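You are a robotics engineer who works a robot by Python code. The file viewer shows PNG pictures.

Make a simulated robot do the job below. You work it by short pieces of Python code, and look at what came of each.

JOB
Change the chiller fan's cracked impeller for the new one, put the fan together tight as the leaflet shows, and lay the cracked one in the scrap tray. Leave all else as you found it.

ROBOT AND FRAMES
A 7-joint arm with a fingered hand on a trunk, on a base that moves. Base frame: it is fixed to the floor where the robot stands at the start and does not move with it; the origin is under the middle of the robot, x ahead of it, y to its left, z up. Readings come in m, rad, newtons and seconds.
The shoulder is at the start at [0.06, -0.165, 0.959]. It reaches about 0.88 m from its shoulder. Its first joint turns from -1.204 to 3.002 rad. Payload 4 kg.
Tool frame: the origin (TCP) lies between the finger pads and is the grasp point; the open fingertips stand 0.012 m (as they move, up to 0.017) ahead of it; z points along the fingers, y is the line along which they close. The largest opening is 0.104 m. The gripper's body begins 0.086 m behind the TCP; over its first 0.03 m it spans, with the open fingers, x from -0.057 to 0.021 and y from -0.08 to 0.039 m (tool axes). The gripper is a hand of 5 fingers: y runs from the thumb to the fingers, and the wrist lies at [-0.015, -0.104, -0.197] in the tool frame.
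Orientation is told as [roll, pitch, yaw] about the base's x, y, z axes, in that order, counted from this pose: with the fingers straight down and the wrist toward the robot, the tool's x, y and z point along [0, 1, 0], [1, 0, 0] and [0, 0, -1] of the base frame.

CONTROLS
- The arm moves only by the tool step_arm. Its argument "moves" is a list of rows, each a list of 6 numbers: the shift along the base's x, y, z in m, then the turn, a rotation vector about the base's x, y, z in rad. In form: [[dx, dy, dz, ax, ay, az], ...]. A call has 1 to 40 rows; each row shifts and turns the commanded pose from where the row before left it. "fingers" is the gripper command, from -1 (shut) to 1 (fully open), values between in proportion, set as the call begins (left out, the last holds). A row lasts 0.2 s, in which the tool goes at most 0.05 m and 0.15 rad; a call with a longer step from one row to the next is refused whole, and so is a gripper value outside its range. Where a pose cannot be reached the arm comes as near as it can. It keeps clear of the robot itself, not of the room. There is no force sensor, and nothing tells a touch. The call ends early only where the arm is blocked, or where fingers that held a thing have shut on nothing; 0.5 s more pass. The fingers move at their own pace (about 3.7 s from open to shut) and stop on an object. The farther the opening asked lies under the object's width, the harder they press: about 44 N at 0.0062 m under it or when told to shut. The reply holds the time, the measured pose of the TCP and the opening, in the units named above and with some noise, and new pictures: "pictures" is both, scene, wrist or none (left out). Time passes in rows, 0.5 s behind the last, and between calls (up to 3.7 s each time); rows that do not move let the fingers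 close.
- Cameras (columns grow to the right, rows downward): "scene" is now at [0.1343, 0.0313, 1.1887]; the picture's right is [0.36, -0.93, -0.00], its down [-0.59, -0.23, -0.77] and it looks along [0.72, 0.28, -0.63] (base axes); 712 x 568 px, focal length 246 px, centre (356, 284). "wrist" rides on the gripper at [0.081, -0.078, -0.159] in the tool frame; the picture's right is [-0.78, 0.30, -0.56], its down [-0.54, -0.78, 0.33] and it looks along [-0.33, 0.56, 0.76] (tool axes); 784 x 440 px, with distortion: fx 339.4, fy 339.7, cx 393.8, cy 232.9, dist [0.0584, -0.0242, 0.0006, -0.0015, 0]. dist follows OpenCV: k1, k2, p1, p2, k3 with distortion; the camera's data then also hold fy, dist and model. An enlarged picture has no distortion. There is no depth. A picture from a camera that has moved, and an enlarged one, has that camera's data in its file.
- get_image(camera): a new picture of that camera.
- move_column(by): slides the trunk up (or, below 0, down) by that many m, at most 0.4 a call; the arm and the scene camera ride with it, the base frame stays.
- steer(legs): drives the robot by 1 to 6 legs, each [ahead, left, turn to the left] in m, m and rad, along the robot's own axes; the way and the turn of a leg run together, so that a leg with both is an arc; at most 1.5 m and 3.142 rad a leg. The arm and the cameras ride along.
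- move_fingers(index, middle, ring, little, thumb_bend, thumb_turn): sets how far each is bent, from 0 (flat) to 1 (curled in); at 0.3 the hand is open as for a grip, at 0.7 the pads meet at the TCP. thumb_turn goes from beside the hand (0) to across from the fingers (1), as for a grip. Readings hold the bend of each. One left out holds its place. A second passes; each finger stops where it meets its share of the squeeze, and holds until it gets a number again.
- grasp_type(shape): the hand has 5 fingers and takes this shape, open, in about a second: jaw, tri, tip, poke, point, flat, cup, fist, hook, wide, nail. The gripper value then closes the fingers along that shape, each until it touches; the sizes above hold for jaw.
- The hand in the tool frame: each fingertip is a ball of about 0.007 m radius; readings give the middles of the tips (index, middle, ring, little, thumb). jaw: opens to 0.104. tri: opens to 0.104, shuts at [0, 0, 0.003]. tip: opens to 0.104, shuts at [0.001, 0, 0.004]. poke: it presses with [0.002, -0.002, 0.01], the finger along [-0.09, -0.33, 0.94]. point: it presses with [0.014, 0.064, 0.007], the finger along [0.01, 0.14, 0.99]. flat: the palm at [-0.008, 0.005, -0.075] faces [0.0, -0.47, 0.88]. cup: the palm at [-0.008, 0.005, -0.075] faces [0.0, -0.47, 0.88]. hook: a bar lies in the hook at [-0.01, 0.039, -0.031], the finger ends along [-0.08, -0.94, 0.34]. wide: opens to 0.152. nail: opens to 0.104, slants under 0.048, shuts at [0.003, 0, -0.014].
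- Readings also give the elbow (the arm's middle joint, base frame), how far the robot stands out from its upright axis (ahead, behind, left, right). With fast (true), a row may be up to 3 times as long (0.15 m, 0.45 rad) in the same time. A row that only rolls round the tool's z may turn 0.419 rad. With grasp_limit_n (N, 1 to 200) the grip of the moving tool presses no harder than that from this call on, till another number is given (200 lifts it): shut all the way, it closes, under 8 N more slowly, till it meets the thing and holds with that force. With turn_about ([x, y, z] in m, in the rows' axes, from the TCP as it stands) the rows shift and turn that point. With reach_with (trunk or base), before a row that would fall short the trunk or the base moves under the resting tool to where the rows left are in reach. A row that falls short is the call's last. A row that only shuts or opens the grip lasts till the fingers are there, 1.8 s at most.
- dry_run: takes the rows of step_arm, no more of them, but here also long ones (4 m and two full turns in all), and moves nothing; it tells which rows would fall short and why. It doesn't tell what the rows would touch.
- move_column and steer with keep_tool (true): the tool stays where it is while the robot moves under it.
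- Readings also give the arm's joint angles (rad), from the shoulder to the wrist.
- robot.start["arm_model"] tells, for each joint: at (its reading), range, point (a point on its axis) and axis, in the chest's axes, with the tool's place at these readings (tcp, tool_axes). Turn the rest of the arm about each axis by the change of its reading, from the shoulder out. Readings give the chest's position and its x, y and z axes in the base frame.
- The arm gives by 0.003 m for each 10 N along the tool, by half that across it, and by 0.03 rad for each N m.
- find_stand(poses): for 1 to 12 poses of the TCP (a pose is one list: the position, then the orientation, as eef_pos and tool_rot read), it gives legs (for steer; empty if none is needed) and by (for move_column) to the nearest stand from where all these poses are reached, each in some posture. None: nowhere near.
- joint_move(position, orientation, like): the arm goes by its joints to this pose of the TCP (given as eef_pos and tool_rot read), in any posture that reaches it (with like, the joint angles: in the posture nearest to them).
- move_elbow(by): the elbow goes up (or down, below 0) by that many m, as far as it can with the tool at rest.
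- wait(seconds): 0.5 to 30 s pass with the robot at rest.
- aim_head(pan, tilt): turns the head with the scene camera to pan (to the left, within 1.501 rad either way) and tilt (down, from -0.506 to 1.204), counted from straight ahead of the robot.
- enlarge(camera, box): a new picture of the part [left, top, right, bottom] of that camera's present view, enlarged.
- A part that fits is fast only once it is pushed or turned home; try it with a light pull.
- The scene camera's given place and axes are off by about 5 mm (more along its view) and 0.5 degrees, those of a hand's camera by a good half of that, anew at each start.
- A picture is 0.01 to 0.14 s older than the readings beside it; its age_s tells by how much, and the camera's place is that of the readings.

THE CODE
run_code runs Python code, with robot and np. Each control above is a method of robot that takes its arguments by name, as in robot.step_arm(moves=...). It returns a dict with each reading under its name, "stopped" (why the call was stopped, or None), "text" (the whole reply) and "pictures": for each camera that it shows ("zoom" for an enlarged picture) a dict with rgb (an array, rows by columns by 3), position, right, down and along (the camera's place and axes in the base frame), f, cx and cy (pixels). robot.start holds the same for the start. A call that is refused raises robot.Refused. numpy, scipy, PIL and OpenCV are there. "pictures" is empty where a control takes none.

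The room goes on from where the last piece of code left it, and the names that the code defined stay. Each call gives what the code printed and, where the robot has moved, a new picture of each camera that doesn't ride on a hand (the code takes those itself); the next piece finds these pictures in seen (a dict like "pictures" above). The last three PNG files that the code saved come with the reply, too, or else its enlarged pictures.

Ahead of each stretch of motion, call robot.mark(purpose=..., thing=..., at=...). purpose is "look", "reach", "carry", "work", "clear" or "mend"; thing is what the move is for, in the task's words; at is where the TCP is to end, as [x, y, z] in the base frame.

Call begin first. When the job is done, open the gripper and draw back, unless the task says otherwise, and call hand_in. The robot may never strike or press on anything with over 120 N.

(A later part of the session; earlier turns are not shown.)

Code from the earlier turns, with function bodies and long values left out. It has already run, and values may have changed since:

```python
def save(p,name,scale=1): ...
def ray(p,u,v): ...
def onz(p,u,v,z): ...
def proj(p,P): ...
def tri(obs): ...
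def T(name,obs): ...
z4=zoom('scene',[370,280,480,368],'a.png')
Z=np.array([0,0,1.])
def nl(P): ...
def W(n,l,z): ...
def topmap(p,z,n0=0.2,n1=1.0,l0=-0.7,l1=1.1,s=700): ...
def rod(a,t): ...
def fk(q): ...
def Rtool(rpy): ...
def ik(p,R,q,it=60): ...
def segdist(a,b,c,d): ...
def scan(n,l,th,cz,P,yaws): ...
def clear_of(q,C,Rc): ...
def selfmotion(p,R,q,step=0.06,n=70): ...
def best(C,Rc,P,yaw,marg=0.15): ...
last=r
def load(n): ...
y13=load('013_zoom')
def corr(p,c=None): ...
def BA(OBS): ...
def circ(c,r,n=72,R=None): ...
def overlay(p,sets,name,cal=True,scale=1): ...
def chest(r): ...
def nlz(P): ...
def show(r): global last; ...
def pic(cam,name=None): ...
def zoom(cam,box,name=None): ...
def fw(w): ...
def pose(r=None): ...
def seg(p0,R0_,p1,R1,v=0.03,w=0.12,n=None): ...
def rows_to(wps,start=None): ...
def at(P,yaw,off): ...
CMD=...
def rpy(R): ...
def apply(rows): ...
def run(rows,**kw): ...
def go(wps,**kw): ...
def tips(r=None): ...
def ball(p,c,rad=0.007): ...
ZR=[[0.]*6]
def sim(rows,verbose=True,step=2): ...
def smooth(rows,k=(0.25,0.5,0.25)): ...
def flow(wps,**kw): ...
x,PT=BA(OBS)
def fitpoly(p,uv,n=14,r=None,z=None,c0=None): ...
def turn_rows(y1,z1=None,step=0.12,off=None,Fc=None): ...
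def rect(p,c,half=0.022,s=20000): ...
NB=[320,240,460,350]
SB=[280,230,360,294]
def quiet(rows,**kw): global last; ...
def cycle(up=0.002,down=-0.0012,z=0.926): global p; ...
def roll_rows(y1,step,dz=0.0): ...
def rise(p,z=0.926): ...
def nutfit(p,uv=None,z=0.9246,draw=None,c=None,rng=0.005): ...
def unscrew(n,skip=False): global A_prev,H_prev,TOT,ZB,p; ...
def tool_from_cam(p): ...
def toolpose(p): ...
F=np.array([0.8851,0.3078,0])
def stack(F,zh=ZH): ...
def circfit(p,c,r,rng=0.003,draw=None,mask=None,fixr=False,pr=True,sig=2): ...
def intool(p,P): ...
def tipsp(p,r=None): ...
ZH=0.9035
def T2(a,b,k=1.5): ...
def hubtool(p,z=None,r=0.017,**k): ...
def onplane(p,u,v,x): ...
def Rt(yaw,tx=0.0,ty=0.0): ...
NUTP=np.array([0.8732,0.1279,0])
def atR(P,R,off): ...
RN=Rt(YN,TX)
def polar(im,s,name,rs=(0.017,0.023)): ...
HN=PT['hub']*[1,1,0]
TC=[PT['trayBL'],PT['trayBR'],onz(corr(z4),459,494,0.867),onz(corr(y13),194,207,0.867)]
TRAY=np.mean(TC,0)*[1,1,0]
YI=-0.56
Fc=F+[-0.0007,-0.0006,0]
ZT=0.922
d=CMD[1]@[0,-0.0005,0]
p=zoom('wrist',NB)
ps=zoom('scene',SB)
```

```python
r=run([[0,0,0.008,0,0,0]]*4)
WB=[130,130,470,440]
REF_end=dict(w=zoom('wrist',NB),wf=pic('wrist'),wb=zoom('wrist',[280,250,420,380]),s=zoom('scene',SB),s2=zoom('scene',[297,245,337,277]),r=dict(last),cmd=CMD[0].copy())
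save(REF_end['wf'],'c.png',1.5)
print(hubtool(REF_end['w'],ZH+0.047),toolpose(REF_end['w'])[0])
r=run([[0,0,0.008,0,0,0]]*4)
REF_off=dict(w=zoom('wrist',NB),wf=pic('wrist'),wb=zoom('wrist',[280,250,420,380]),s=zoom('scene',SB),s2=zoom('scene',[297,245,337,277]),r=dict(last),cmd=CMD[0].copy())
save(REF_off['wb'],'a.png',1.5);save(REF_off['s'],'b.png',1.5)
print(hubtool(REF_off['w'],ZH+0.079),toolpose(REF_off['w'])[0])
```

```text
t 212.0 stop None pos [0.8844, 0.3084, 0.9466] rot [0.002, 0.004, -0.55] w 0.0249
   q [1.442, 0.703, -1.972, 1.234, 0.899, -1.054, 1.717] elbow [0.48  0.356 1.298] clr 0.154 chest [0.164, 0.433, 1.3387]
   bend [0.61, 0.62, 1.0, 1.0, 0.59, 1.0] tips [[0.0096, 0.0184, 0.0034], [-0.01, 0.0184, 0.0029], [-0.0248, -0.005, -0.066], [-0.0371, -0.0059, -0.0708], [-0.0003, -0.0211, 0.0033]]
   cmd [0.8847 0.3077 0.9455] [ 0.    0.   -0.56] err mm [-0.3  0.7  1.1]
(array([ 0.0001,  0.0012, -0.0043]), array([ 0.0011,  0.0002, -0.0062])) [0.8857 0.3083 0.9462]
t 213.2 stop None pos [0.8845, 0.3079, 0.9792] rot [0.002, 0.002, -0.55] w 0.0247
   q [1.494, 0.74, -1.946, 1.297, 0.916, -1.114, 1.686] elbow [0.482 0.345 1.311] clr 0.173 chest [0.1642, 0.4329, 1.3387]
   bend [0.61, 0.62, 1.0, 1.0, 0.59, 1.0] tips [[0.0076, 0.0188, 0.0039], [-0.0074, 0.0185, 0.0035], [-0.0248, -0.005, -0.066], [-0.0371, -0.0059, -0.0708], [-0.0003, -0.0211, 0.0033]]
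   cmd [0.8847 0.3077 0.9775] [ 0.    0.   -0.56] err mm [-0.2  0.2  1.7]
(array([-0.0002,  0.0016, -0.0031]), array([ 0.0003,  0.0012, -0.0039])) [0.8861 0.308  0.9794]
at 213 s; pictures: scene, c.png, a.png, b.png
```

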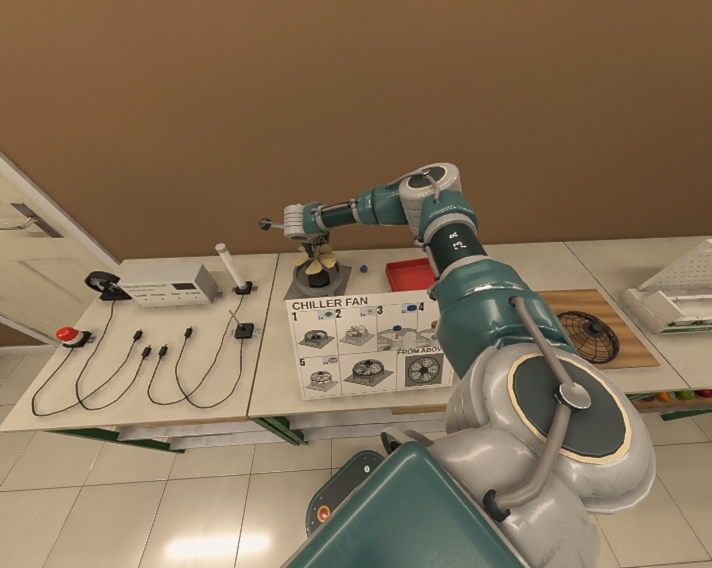

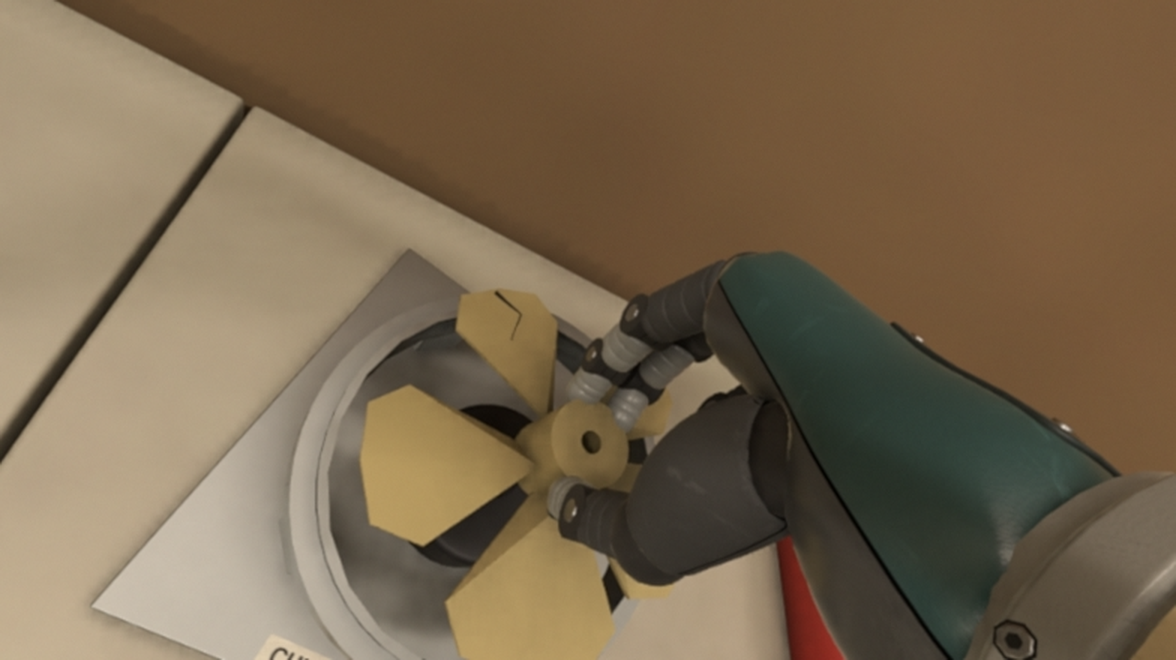

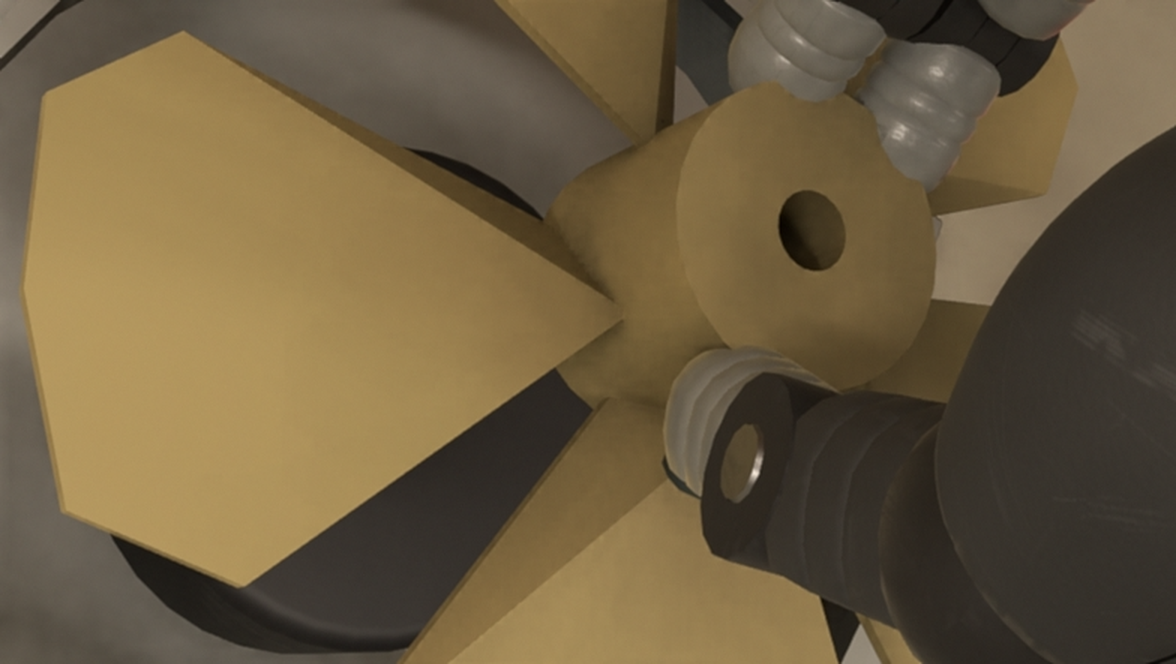

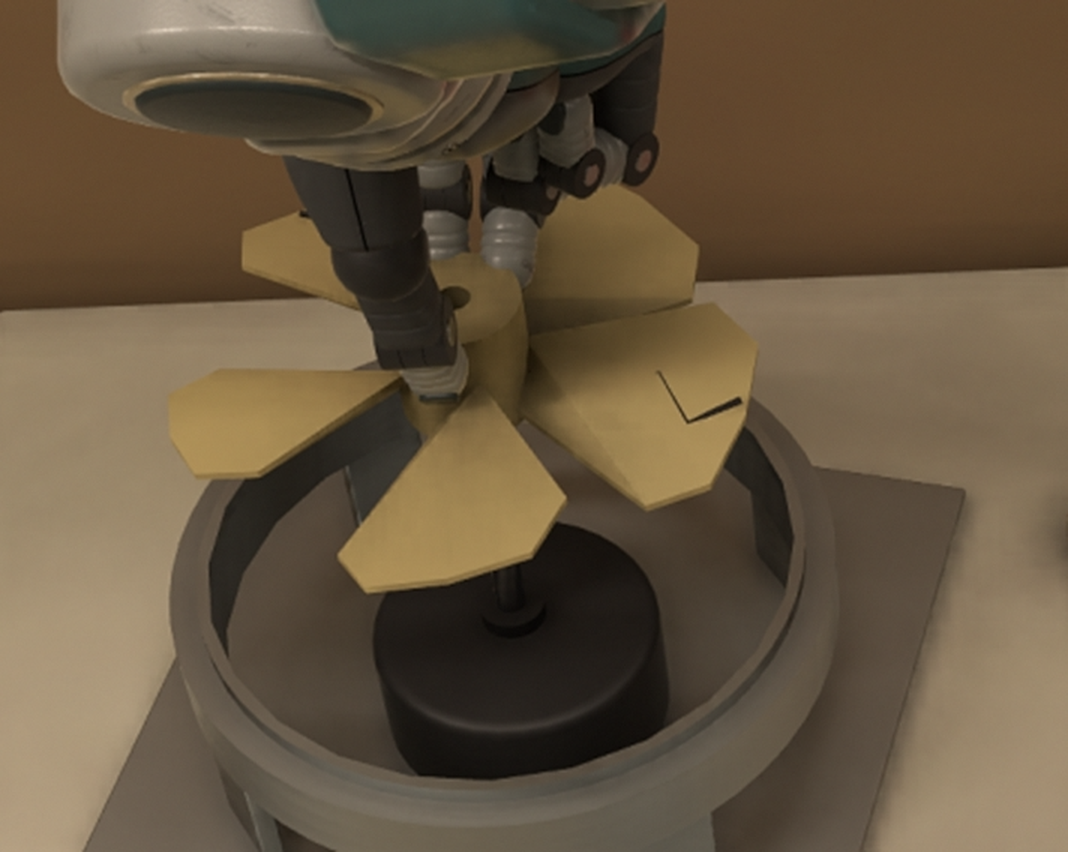

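```python
TP=W(0.684,0.223,0)
for y in (-0.5,-0.2,0.1,0.35):
    wps=[(W(0.715,0.50,0.985),YI+0.1,0.035),(W(0.69,0.26,0.97),y-0.05,0.04),(TP+Z*0.935,y,0.03),(TP+Z*0.857,y,0.02)]
    rows=smooth(rows_to(wps,tuple(CMD)));print(y,sim(rows,step=100))
```

```text
0 True [0.72  0.59  0.978] [ 1.49  0.76 -1.95  1.31  0.91 -1.11  1.69] clr 0.172 cam 0.215 [0.484 0.335 1.309]
17 True [0.684 0.223 0.857] [ 1.28  1.39 -2.2   1.37  0.49 -0.42  1.8 ] clr 0.071 cam 0.169 [0.397 0.136 1.304]
-0.5 0.07061588991210518
0 True [0.72  0.59  0.978] [ 1.49  0.76 -1.95  1.31  0.91 -1.11  1.69] clr 0.172 cam 0.215 [0.484 0.335 1.309]
17 True [0.684 0.223 0.857] [ 1.19  1.42 -2.11  1.3   0.52 -0.16  1.5 ] clr 0.081 cam 0.147 [0.389 0.128 1.301]
-0.2 0.08118305627686306
0 True [0.72  0.59  0.978] [ 1.49  0.76 -1.95  1.31  0.91 -1.11  1.69] clr 0.172 cam 0.215 [0.484 0.335 1.309]
17 True [0.684 0.223 0.857] [ 0.97  1.42 -1.87  1.19  2.86 -0.14 -1.12] clr 0.098 cam 0.132 [0.385 0.125 1.292]
0.1 0.0984357826961071
0 True [0.72  0.59  0.978] [ 1.49  0.76 -1.95  1.31  0.91 -1.11  1.69] clr 0.172 cam 0.215 [0.484 0.335 1.309]
17 True [0.684 0.223 0.857] [ 0.67  1.38 -1.49  1.06  2.86 -0.39 -1.39] clr 0.110 cam 0.127 [0.381 0.126 1.273]
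0.35 0.10962428764208035
at 213 s; pictures: none, as the robot has not moved
```

```python
TP=W(0.685,0.220,0);YT=-0.33
robot.mark(purpose='carry',thing='cracked impeller',at=list(map(float,TP+Z*0.857)))
r=flow([(W(0.715,0.50,0.985),YI+0.05,0.035),(W(0.69,0.26,0.97),YT-0.03,0.04),(TP+Z*0.935,YT,0.03),(TP+Z*0.88,YT,0.02)])
wt=pic('wrist');save(wt,'a.png',1.3);ps=zoom('scene',[290,200,480,352],'b.png')
SH=zoom('scene',[300,252,340,284],'c.png');SHw=zoom('scene',SB)
```

```text
t 217.1 stop None pos [0.7177, -0.0336, 0.8804] rot [0.006, 0.003, -0.326] w 0.0247
   q [1.281, 1.471, -2.117, 1.4, 0.642, -0.309, 1.433] elbow [0.376 0.116 1.314] clr 0.085 chest [0.1623, 0.4306, 1.338]
   bend [0.61, 0.62, 1.0, 1.0, 0.59, 1.0] tips [[0.0076, 0.0188, 0.0039], [-0.0074, 0.0185, 0.0035], [-0.0248, -0.005, -0.066], [-0.0371, -0.0059, -0.0708], [-0.0003, -0.0211, 0.0033]]
   cmd [ 0.7187 -0.034   0.88  ] [ 0.    0.   -0.33] err mm [-1.   0.4  0.4]
at 217 s; pictures: scene, a.png, b.png, c.png
```

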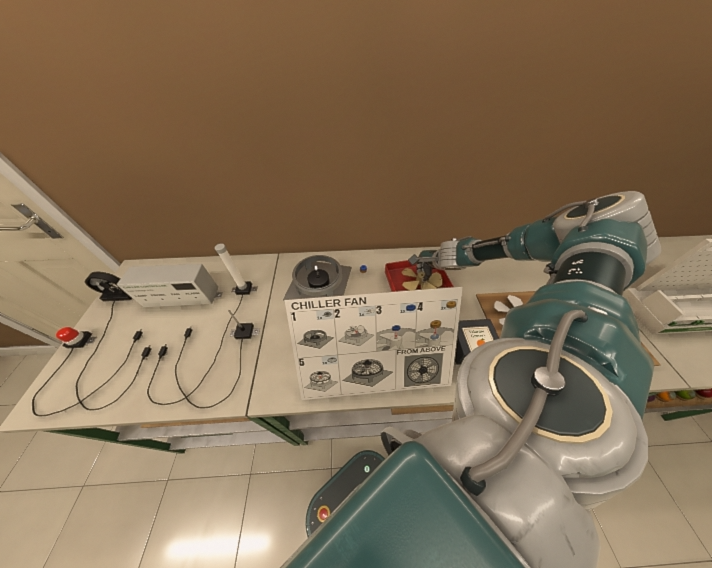

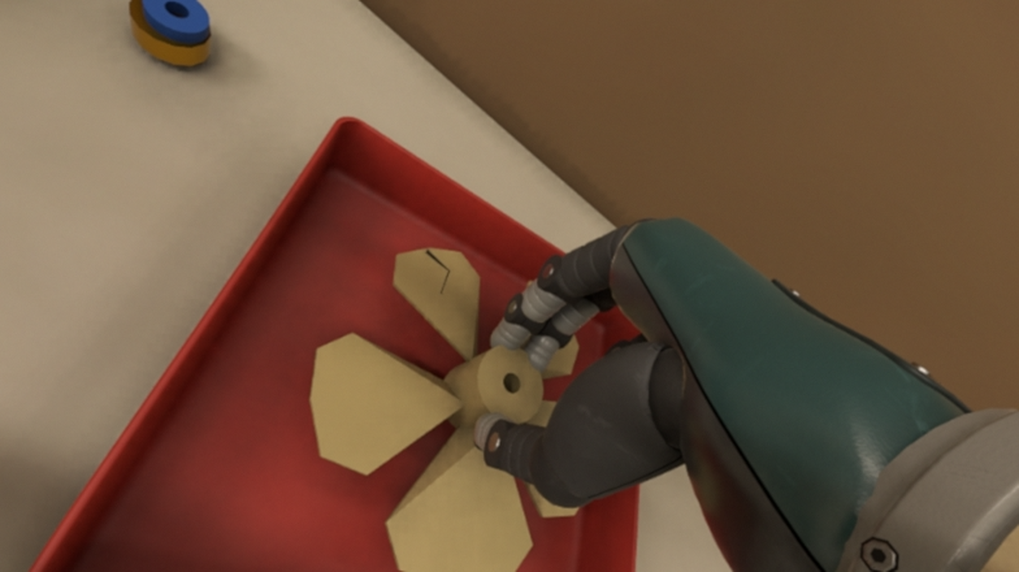

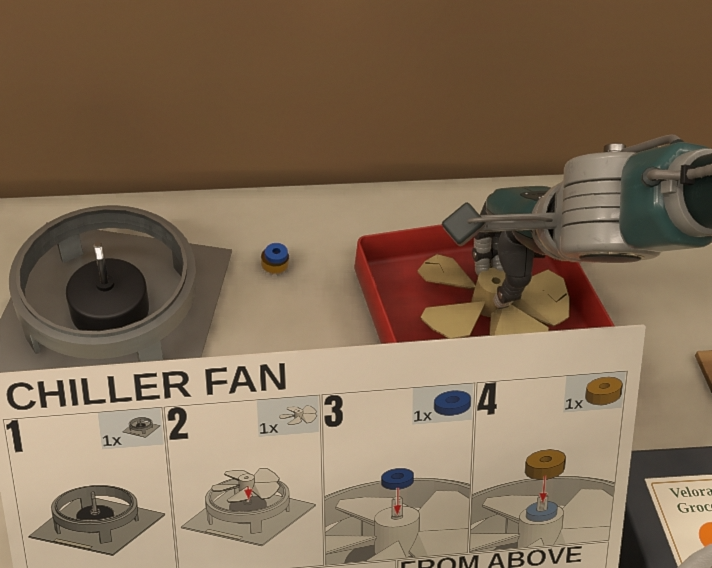

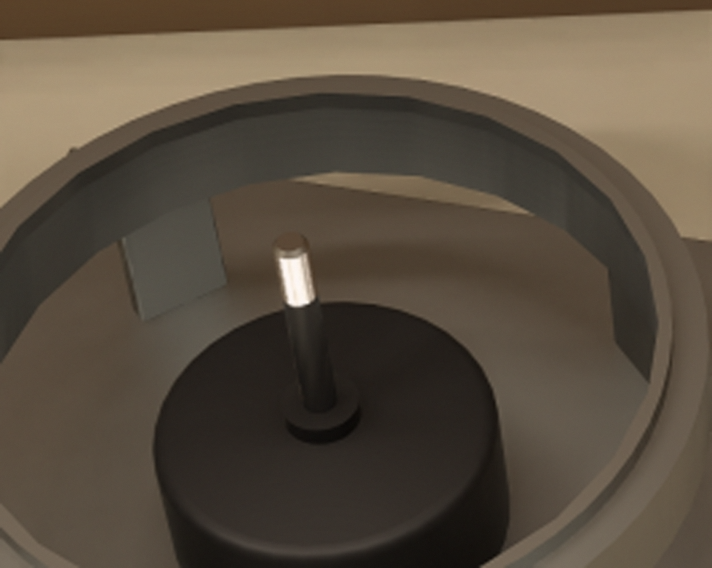

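```python
p0=zoom('wrist',[280,250,420,380],'c.png')
r=go([(TP+Z*0.863,YT,0.009),(TP+Z*0.856,YT,0.0025)])
p=zoom('wrist',[280,250,420,380],'a.png');ps=zoom('scene',[380,240,470,312],'b.png');print(toolpose(p)[0])
```

```text
t 219.2 stop None pos [0.719, -0.0337, 0.8577] rot [0.005, 0.003, -0.329] w 0.0248
   q [1.171, 1.417, -2.073, 1.337, 0.504, -0.269, 1.607] elbow [0.386 0.126 1.302] clr 0.076 chest [0.1622, 0.4308, 1.3381]
   bend [0.61, 0.62, 1.0, 1.0, 0.59, 1.0] tips [[0.0076, 0.0188, 0.0039], [-0.0088, 0.0186, 0.0037], [-0.0248, -0.005, -0.066], [-0.0371, -0.0059, -0.0708], [0.0007, -0.0203, 0.0031]]
   cmd [ 0.7187 -0.034   0.856 ] [ 0.    0.   -0.33] err mm [0.3 0.3 1.7]
[ 0.7187 -0.0343  0.8583]
at 219 s; pictures: scene, c.png, a.png, b.png
```

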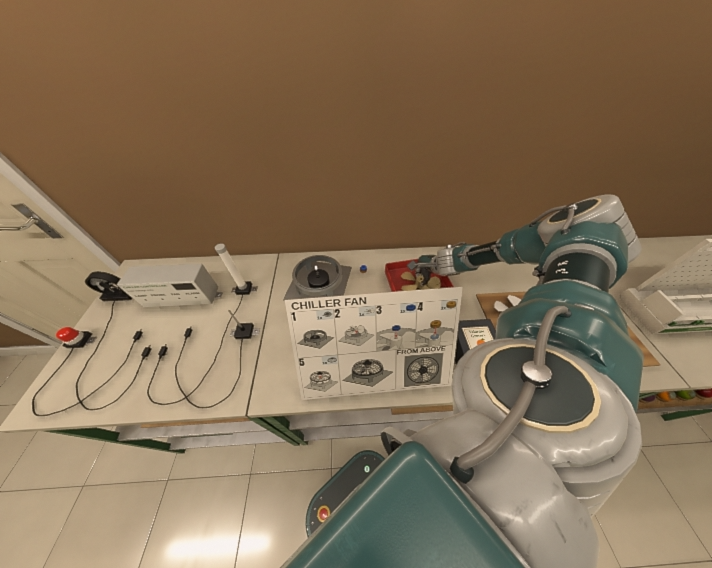

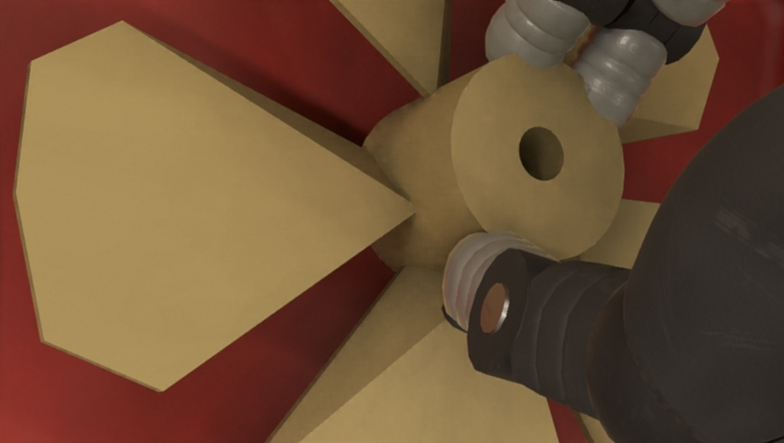

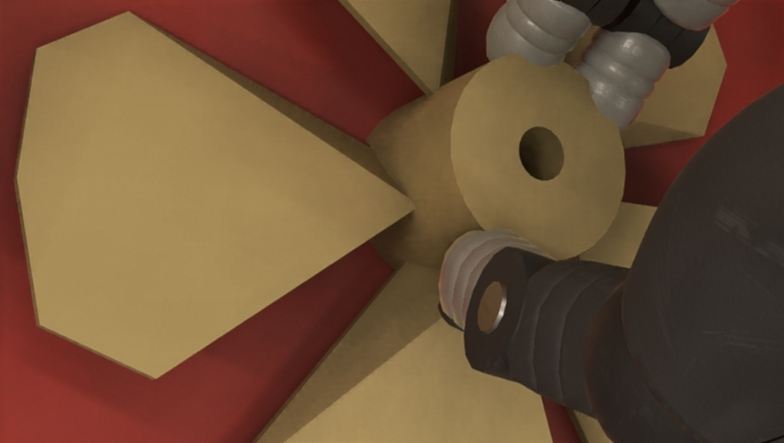

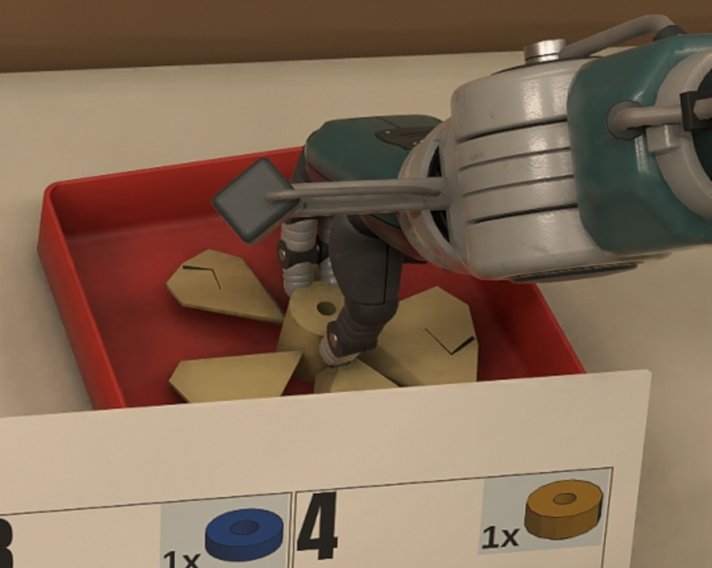

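```python
YH=-1.57
wps=[(TP+Z*0.88,YT,0.012),(TP+Z*0.93,YT-0.15,0.03),(W(0.64,0.07,0.955),-1.05,0.04,0.14),(HN+Z*0.925,YH+0.04,0.04,0.13),(HN+Z*0.887,YH,0.018)]
rows=smooth(rows_to(wps,tuple(CMD)));m=sim(rows,step=3);print(m)
assert m>0.07
robot.mark(purpose='clear',thing='cracked impeller',at=list(map(float,TP+Z*0.93)))
r=run(ZR,fingers=fw(0.047))
robot.mark(purpose='reach',thing='new impeller',at=list(map(float,HN+Z*0.86)))
r=run(rows)
p=zoom('wrist',[280,230,450,390]);save(p,'a.png',1.5);ps=zoom('scene',[370,220,600,404],'b.png')
a,a2=circfit(p,HN+Z*0.8655,0.017,rng=0.005);print(intool(p,a),intool(p,a2))
polar(rect(p,a2-Z*0.014,0.06,7000),7000,'c.png')
```

```text
0 True [0.685 0.22  0.859] [ 1.18  1.42 -2.08  1.34  0.52 -0.28  1.59] clr 0.077 cam 0.155 [0.388 0.125 1.3  ]
3 True [0.685 0.22  0.905] [ 1.34  1.52 -2.08  1.47  0.71 -0.43  1.38] clr 0.093 cam 0.147 [0.368 0.104 1.318]
6 True [0.667 0.16  0.94 ] [ 1.39  1.66 -2.04  1.56  0.75 -0.65  1.48] clr 0.108 cam 0.154 [0.33  0.075 1.329]
9 True [0.637 0.07  0.952] [ 1.4   1.78 -2.03  1.54  0.8  -0.77  1.6 ] clr 0.134 cam 0.164 [0.296 0.055 1.336]
12 True [ 0.574 -0.017  0.937] [ 1.38  1.9  -2.12  1.51  0.8  -0.78  1.79] clr 0.165 cam 0.178 [0.26  0.04  1.343]
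15 True [ 0.529 -0.074  0.912] [ 1.4   1.91 -2.26  1.41  0.85 -0.73  1.92] clr 0.201 cam 0.217 [0.255 0.038 1.34 ]
18 True [ 0.529 -0.074  0.887] [ 1.43  1.83 -2.39  1.35  0.86 -0.68  2.03] clr 0.197 cam 0.223 [0.277 0.047 1.332]
0.07691794304115453
t 220.9 stop None pos [0.7179, -0.0339, 0.8552] rot [0.006, 0.002, -0.326] w 0.0473
   q [1.168, 1.417, -2.073, 1.337, 0.503, -0.269, 1.609] elbow [0.387 0.131 1.299] clr 0.076 chest [0.1624, 0.4307, 1.338]
   bend [0.52, 0.52, 0.95, 0.97, 0.51, 1.0] tips [[0.0077, 0.03, 0.0046], [-0.0092, 0.0314, 0.0047], [-0.0241, -0.0077, -0.0563], [-0.0373, -0.0086, -0.0628], [0.0004, -0.0326, 0.0028]]
   cmd [ 0.7187 -0.034   0.856 ] [ 0.    0.   -0.33] err mm [-0.8  0.1 -0.8]
t 225.9 stop None pos [0.4709, -0.2541, 0.8886] rot [0.004, 0.006, -1.559] w 0.0474
   q [1.414, 1.84, -2.361, 1.36, 0.853, -0.681, 2.018] elbow [0.267 0.053 1.333] clr 0.198 chest [0.162, 0.429, 1.3387]
   bend [0.52, 0.52, 0.95, 0.96, 0.51, 1.0] tips [[0.0077, 0.03, 0.0046], [-0.0092, 0.0314, 0.0047], [-0.0249, -0.0073, -0.0549], [-0.0363, -0.0071, -0.0619], [0.0004, -0.0326, 0.0028]]
   cmd [ 0.4697 -0.2552  0.887 ] [ 0.    0.   -1.57] err mm [1.2 1.1 1.6]
circle at [ 0.4705 -0.2562  0.8655] r 0.01702 by size [ 0.4706 -0.2561  0.8657]
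[-0.0017  0.0008  0.0229] [-0.0016  0.0007  0.0227]
at 226 s; pictures: scene, a.png, b.png, c.png
```

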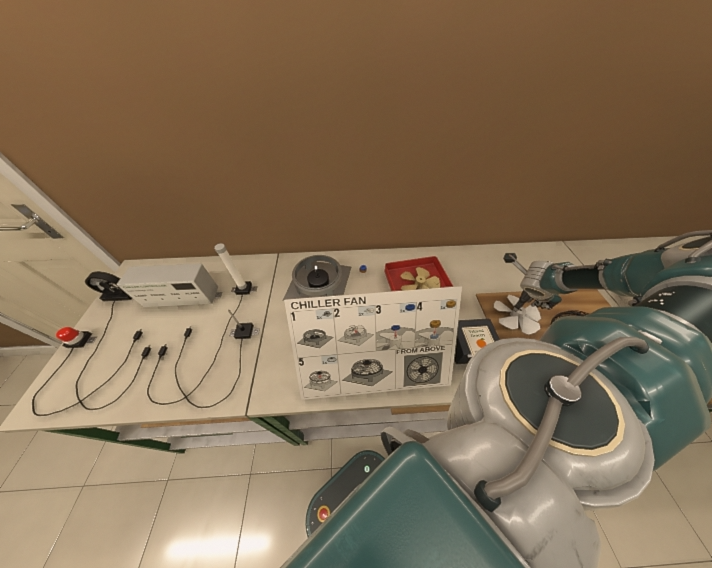

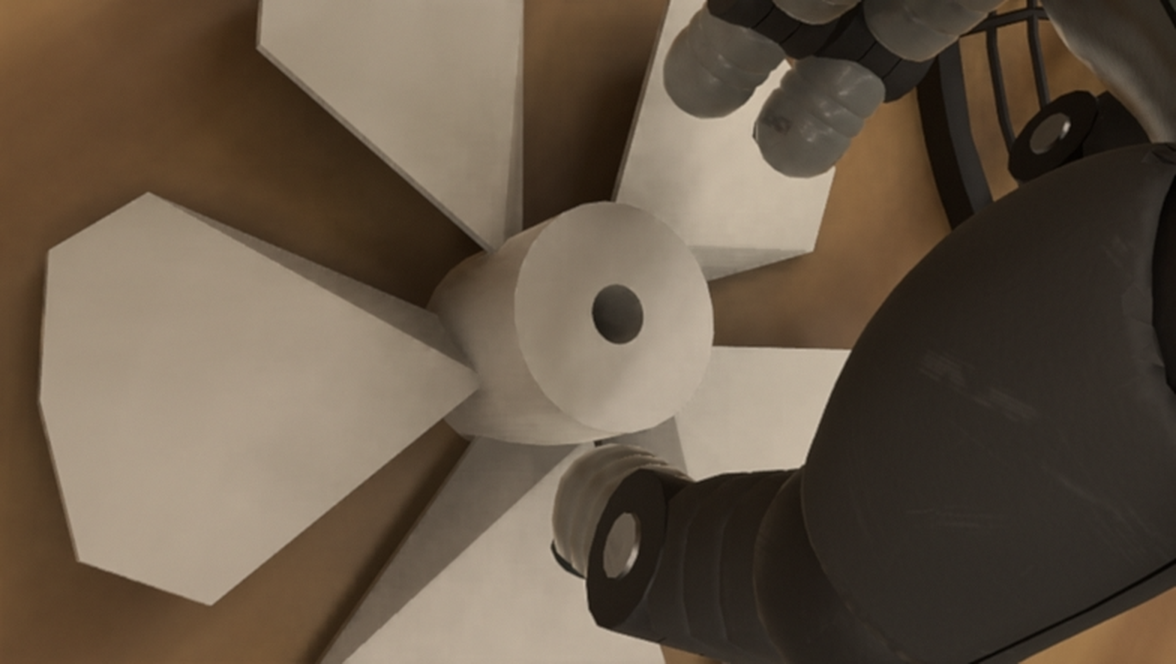

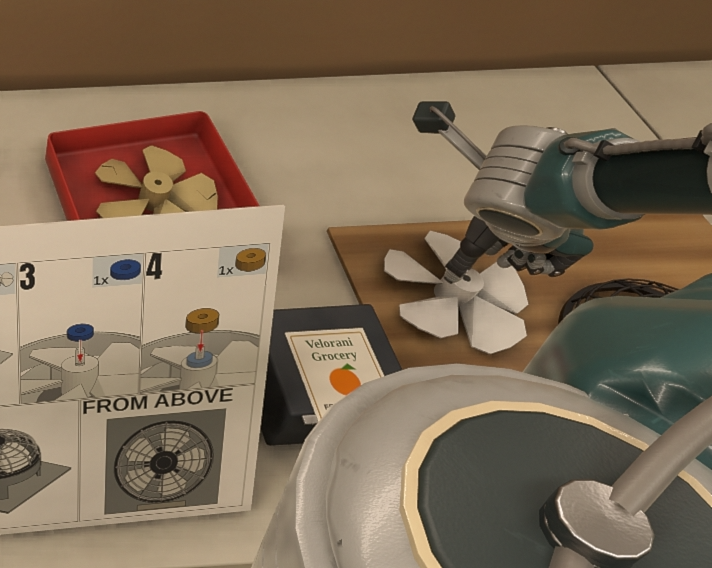

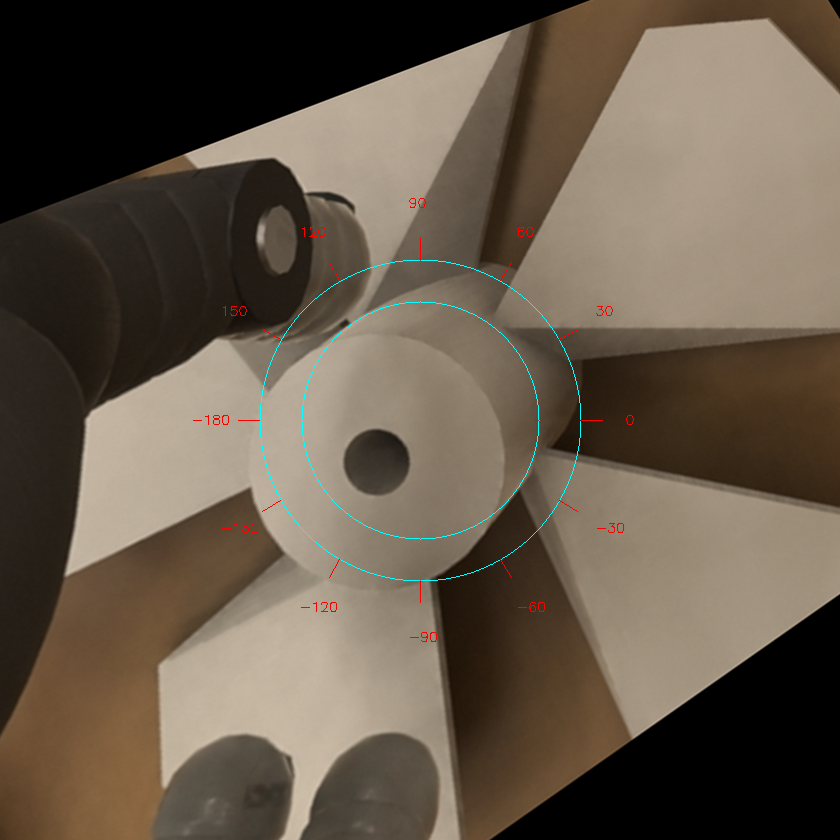

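```python
IB=[270,180,460,440]
L0=zoom('wrist',IB)
d=CMD[1]@[-0.0016,0.0004,0]
r=go([(CMD[0]+d-Z*0.016,YH,0.008),(CMD[0]+d-Z*0.0288,YH,0.005)])
HB=[280,250,420,380]
L1=dict(a=zoom('wrist',IB),b=zoom('wrist',HB),f=pic('wrist'))
a,a2=circfit(L1['b'],HN+Z*0.8655,0.017,rng=0.004);print(intool(L1['b'],a2))
r=run(ZR,fingers=-1,grasp_limit_n=18)
L2=dict(a=zoom('wrist',IB),b=zoom('wrist',HB),f=pic('wrist'))
a,a2=circfit(L2['b'],HN+Z*0.8655,0.017,rng=0.004);print(intool(L2['b'],a2))
save(L1['b'],'a.png');save(L2['b'],'b.png');save(L1['a'],'c.png',2)
```

```text
t 227.6 stop None pos [0.4682, -0.2553, 0.8582] rot [0.003, 0.006, -1.559] w 0.0474
   q [1.262, 1.688, -2.454, 1.274, 0.859, -0.527, 2.243] elbow [0.314 0.072 1.333] clr 0.195 chest [0.1616, 0.4286, 1.3401]
   bend [0.52, 0.52, 0.95, 0.96, 0.51, 1.0] tips [[0.0079, 0.0312, 0.0045], [-0.0092, 0.0314, 0.0047], [-0.0249, -0.0073, -0.0549], [-0.0363, -0.0071, -0.0619], [0.0004, -0.0326, 0.0028]]
   cmd [ 0.4681 -0.2556  0.8582] [ 0.    0.   -1.57] err mm [ 0.1  0.3 -0. ]
circle at [ 0.47   -0.2566  0.8655] r 0.01696 by size [ 0.4698 -0.2568  0.8652]
[ 0.0017 -0.0002 -0.0072]
t 229.6 stop None pos [0.4685, -0.2553, 0.8582] rot [0.003, 0.006, -1.559] w 0.0246
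   q [1.262, 1.686, -2.454, 1.272, 0.86, -0.527, 2.241] elbow [0.315 0.072 1.333] clr 0.195 chest [0.1615, 0.4287, 1.3401]
   bend [0.61, 0.63, 0.99, 1.0, 0.59, 1.0] tips [[0.0091, 0.0191, 0.0034], [-0.0089, 0.0169, 0.0032], [-0.0249, -0.0074, -0.0612], [-0.0354, -0.0088, -0.0665], [-0.0004, -0.0212, 0.0034]]
   cmd [ 0.4681 -0.2556  0.8582] [ 0.    0.   -1.57] err mm [ 0.4  0.3 -0. ]
circle at [ 0.4708 -0.2565  0.8655] r 0.01703 by size [ 0.4709 -0.2564  0.8658]
[ 0.0025 -0.0006 -0.0079]
at 230 s; pictures: scene, a.png, b.png, c.png
```

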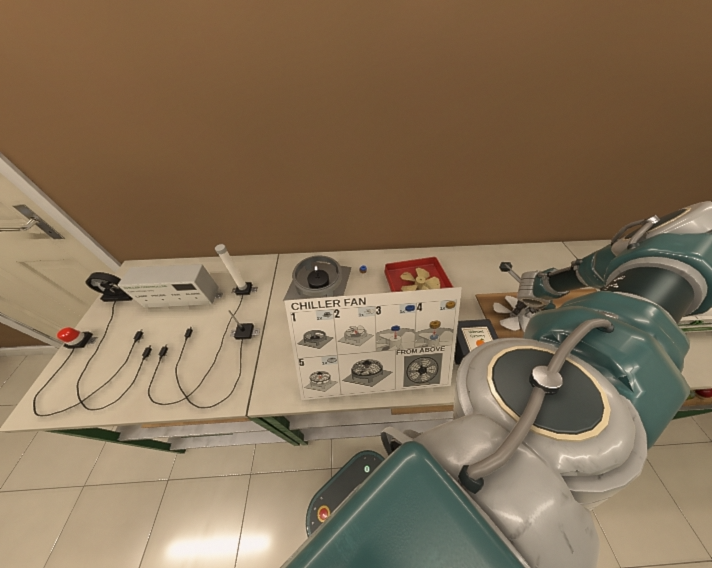

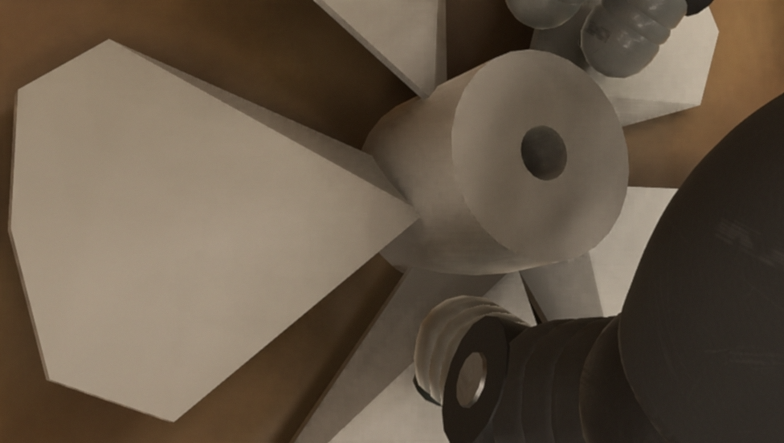

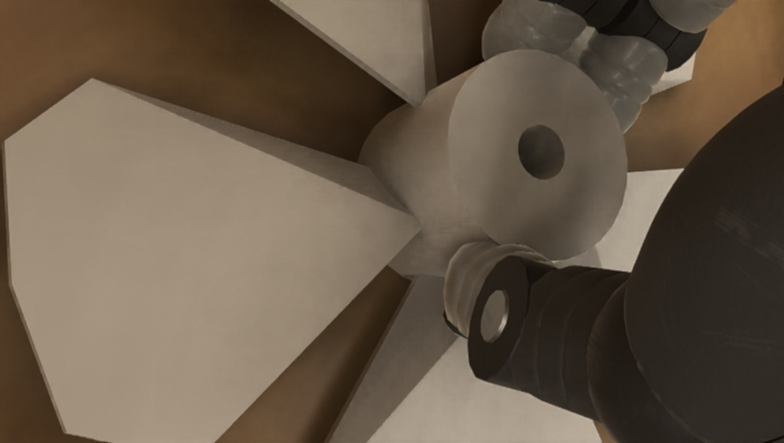

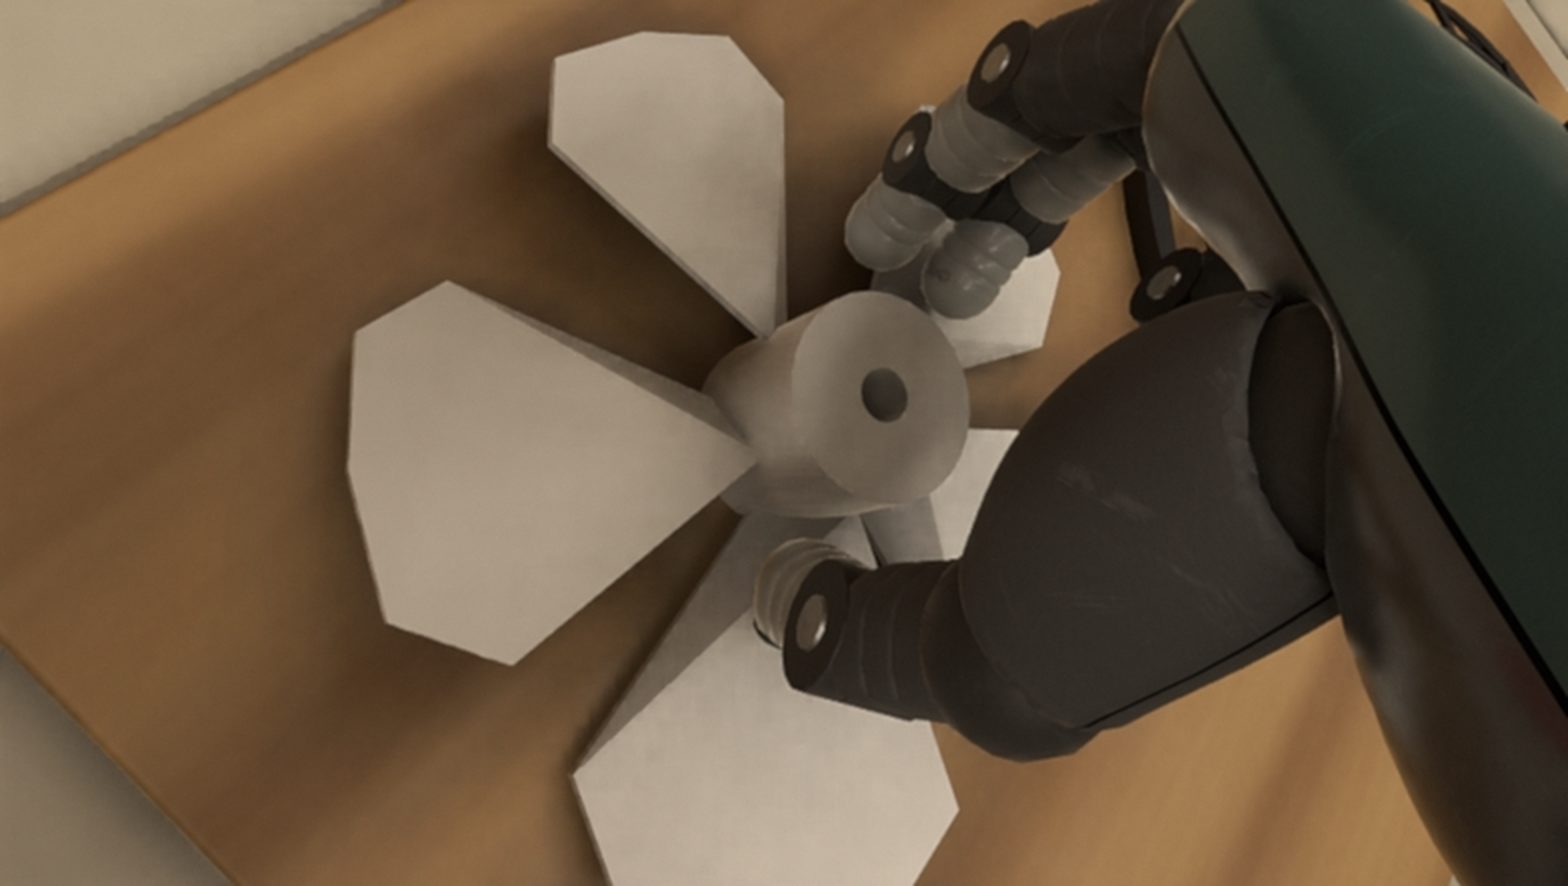

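```python
robot.mark(purpose='carry',thing='new impeller',at=list(map(float,F+Z*0.896)))
P0=CMD[0]*[1,1,0]
wps=[(P0+Z*0.882,YH,0.007),(P0+Z*0.945,YH+0.1,0.025),(W(0.64,0.07,0.985),-1.05,0.04,0.13),(W(0.70,0.27,1.005),-0.7,0.042),(W(0.718,0.54,1.005),YI,0.04),(at(F+Z*0.975,YI,[0.001,0,0]),YI,0.022)]
rows=smooth(rows_to(wps,tuple(CMD)));m=sim(rows,False);print(m,len(rows));assert m>0.1
r=run(rows)
def views():return dict(a=zoom('wrist',IB),b=zoom('wrist',HB),f=pic('wrist'),h=zoom('wrist',[170,200,330,440]),s=zoom('scene',SB),r=dict(last),cmd=CMD[0].copy())
V1=views();save(V1['a'],'a.png',2);save(V1['s'],'b.png',2)
```

```text
0.14179435200020005 29
t 236.5 stop None pos [0.886, 0.3073, 0.9753] rot [0.0, 0.002, -0.552] w 0.0225
   q [1.225, 0.764, -1.501, 1.286, 0.709, -1.253, 1.539] elbow [0.47  0.33  1.252] clr 0.146 chest [0.1642, 0.4319, 1.3378]
   bend [0.61, 0.63, 1.0, 1.0, 0.62, 1.0] tips [[0.0091, 0.0191, 0.0034], [-0.009, 0.0173, 0.0033], [-0.0249, -0.0038, -0.0644], [-0.0371, -0.0059, -0.0694], [-0.0015, -0.021, 0.0038]]
   cmd [0.8846 0.307  0.975 ] [ 0.    0.   -0.56] err mm [1.4 0.3 0.3]
at 236 s; pictures: scene, a.png, b.png
```

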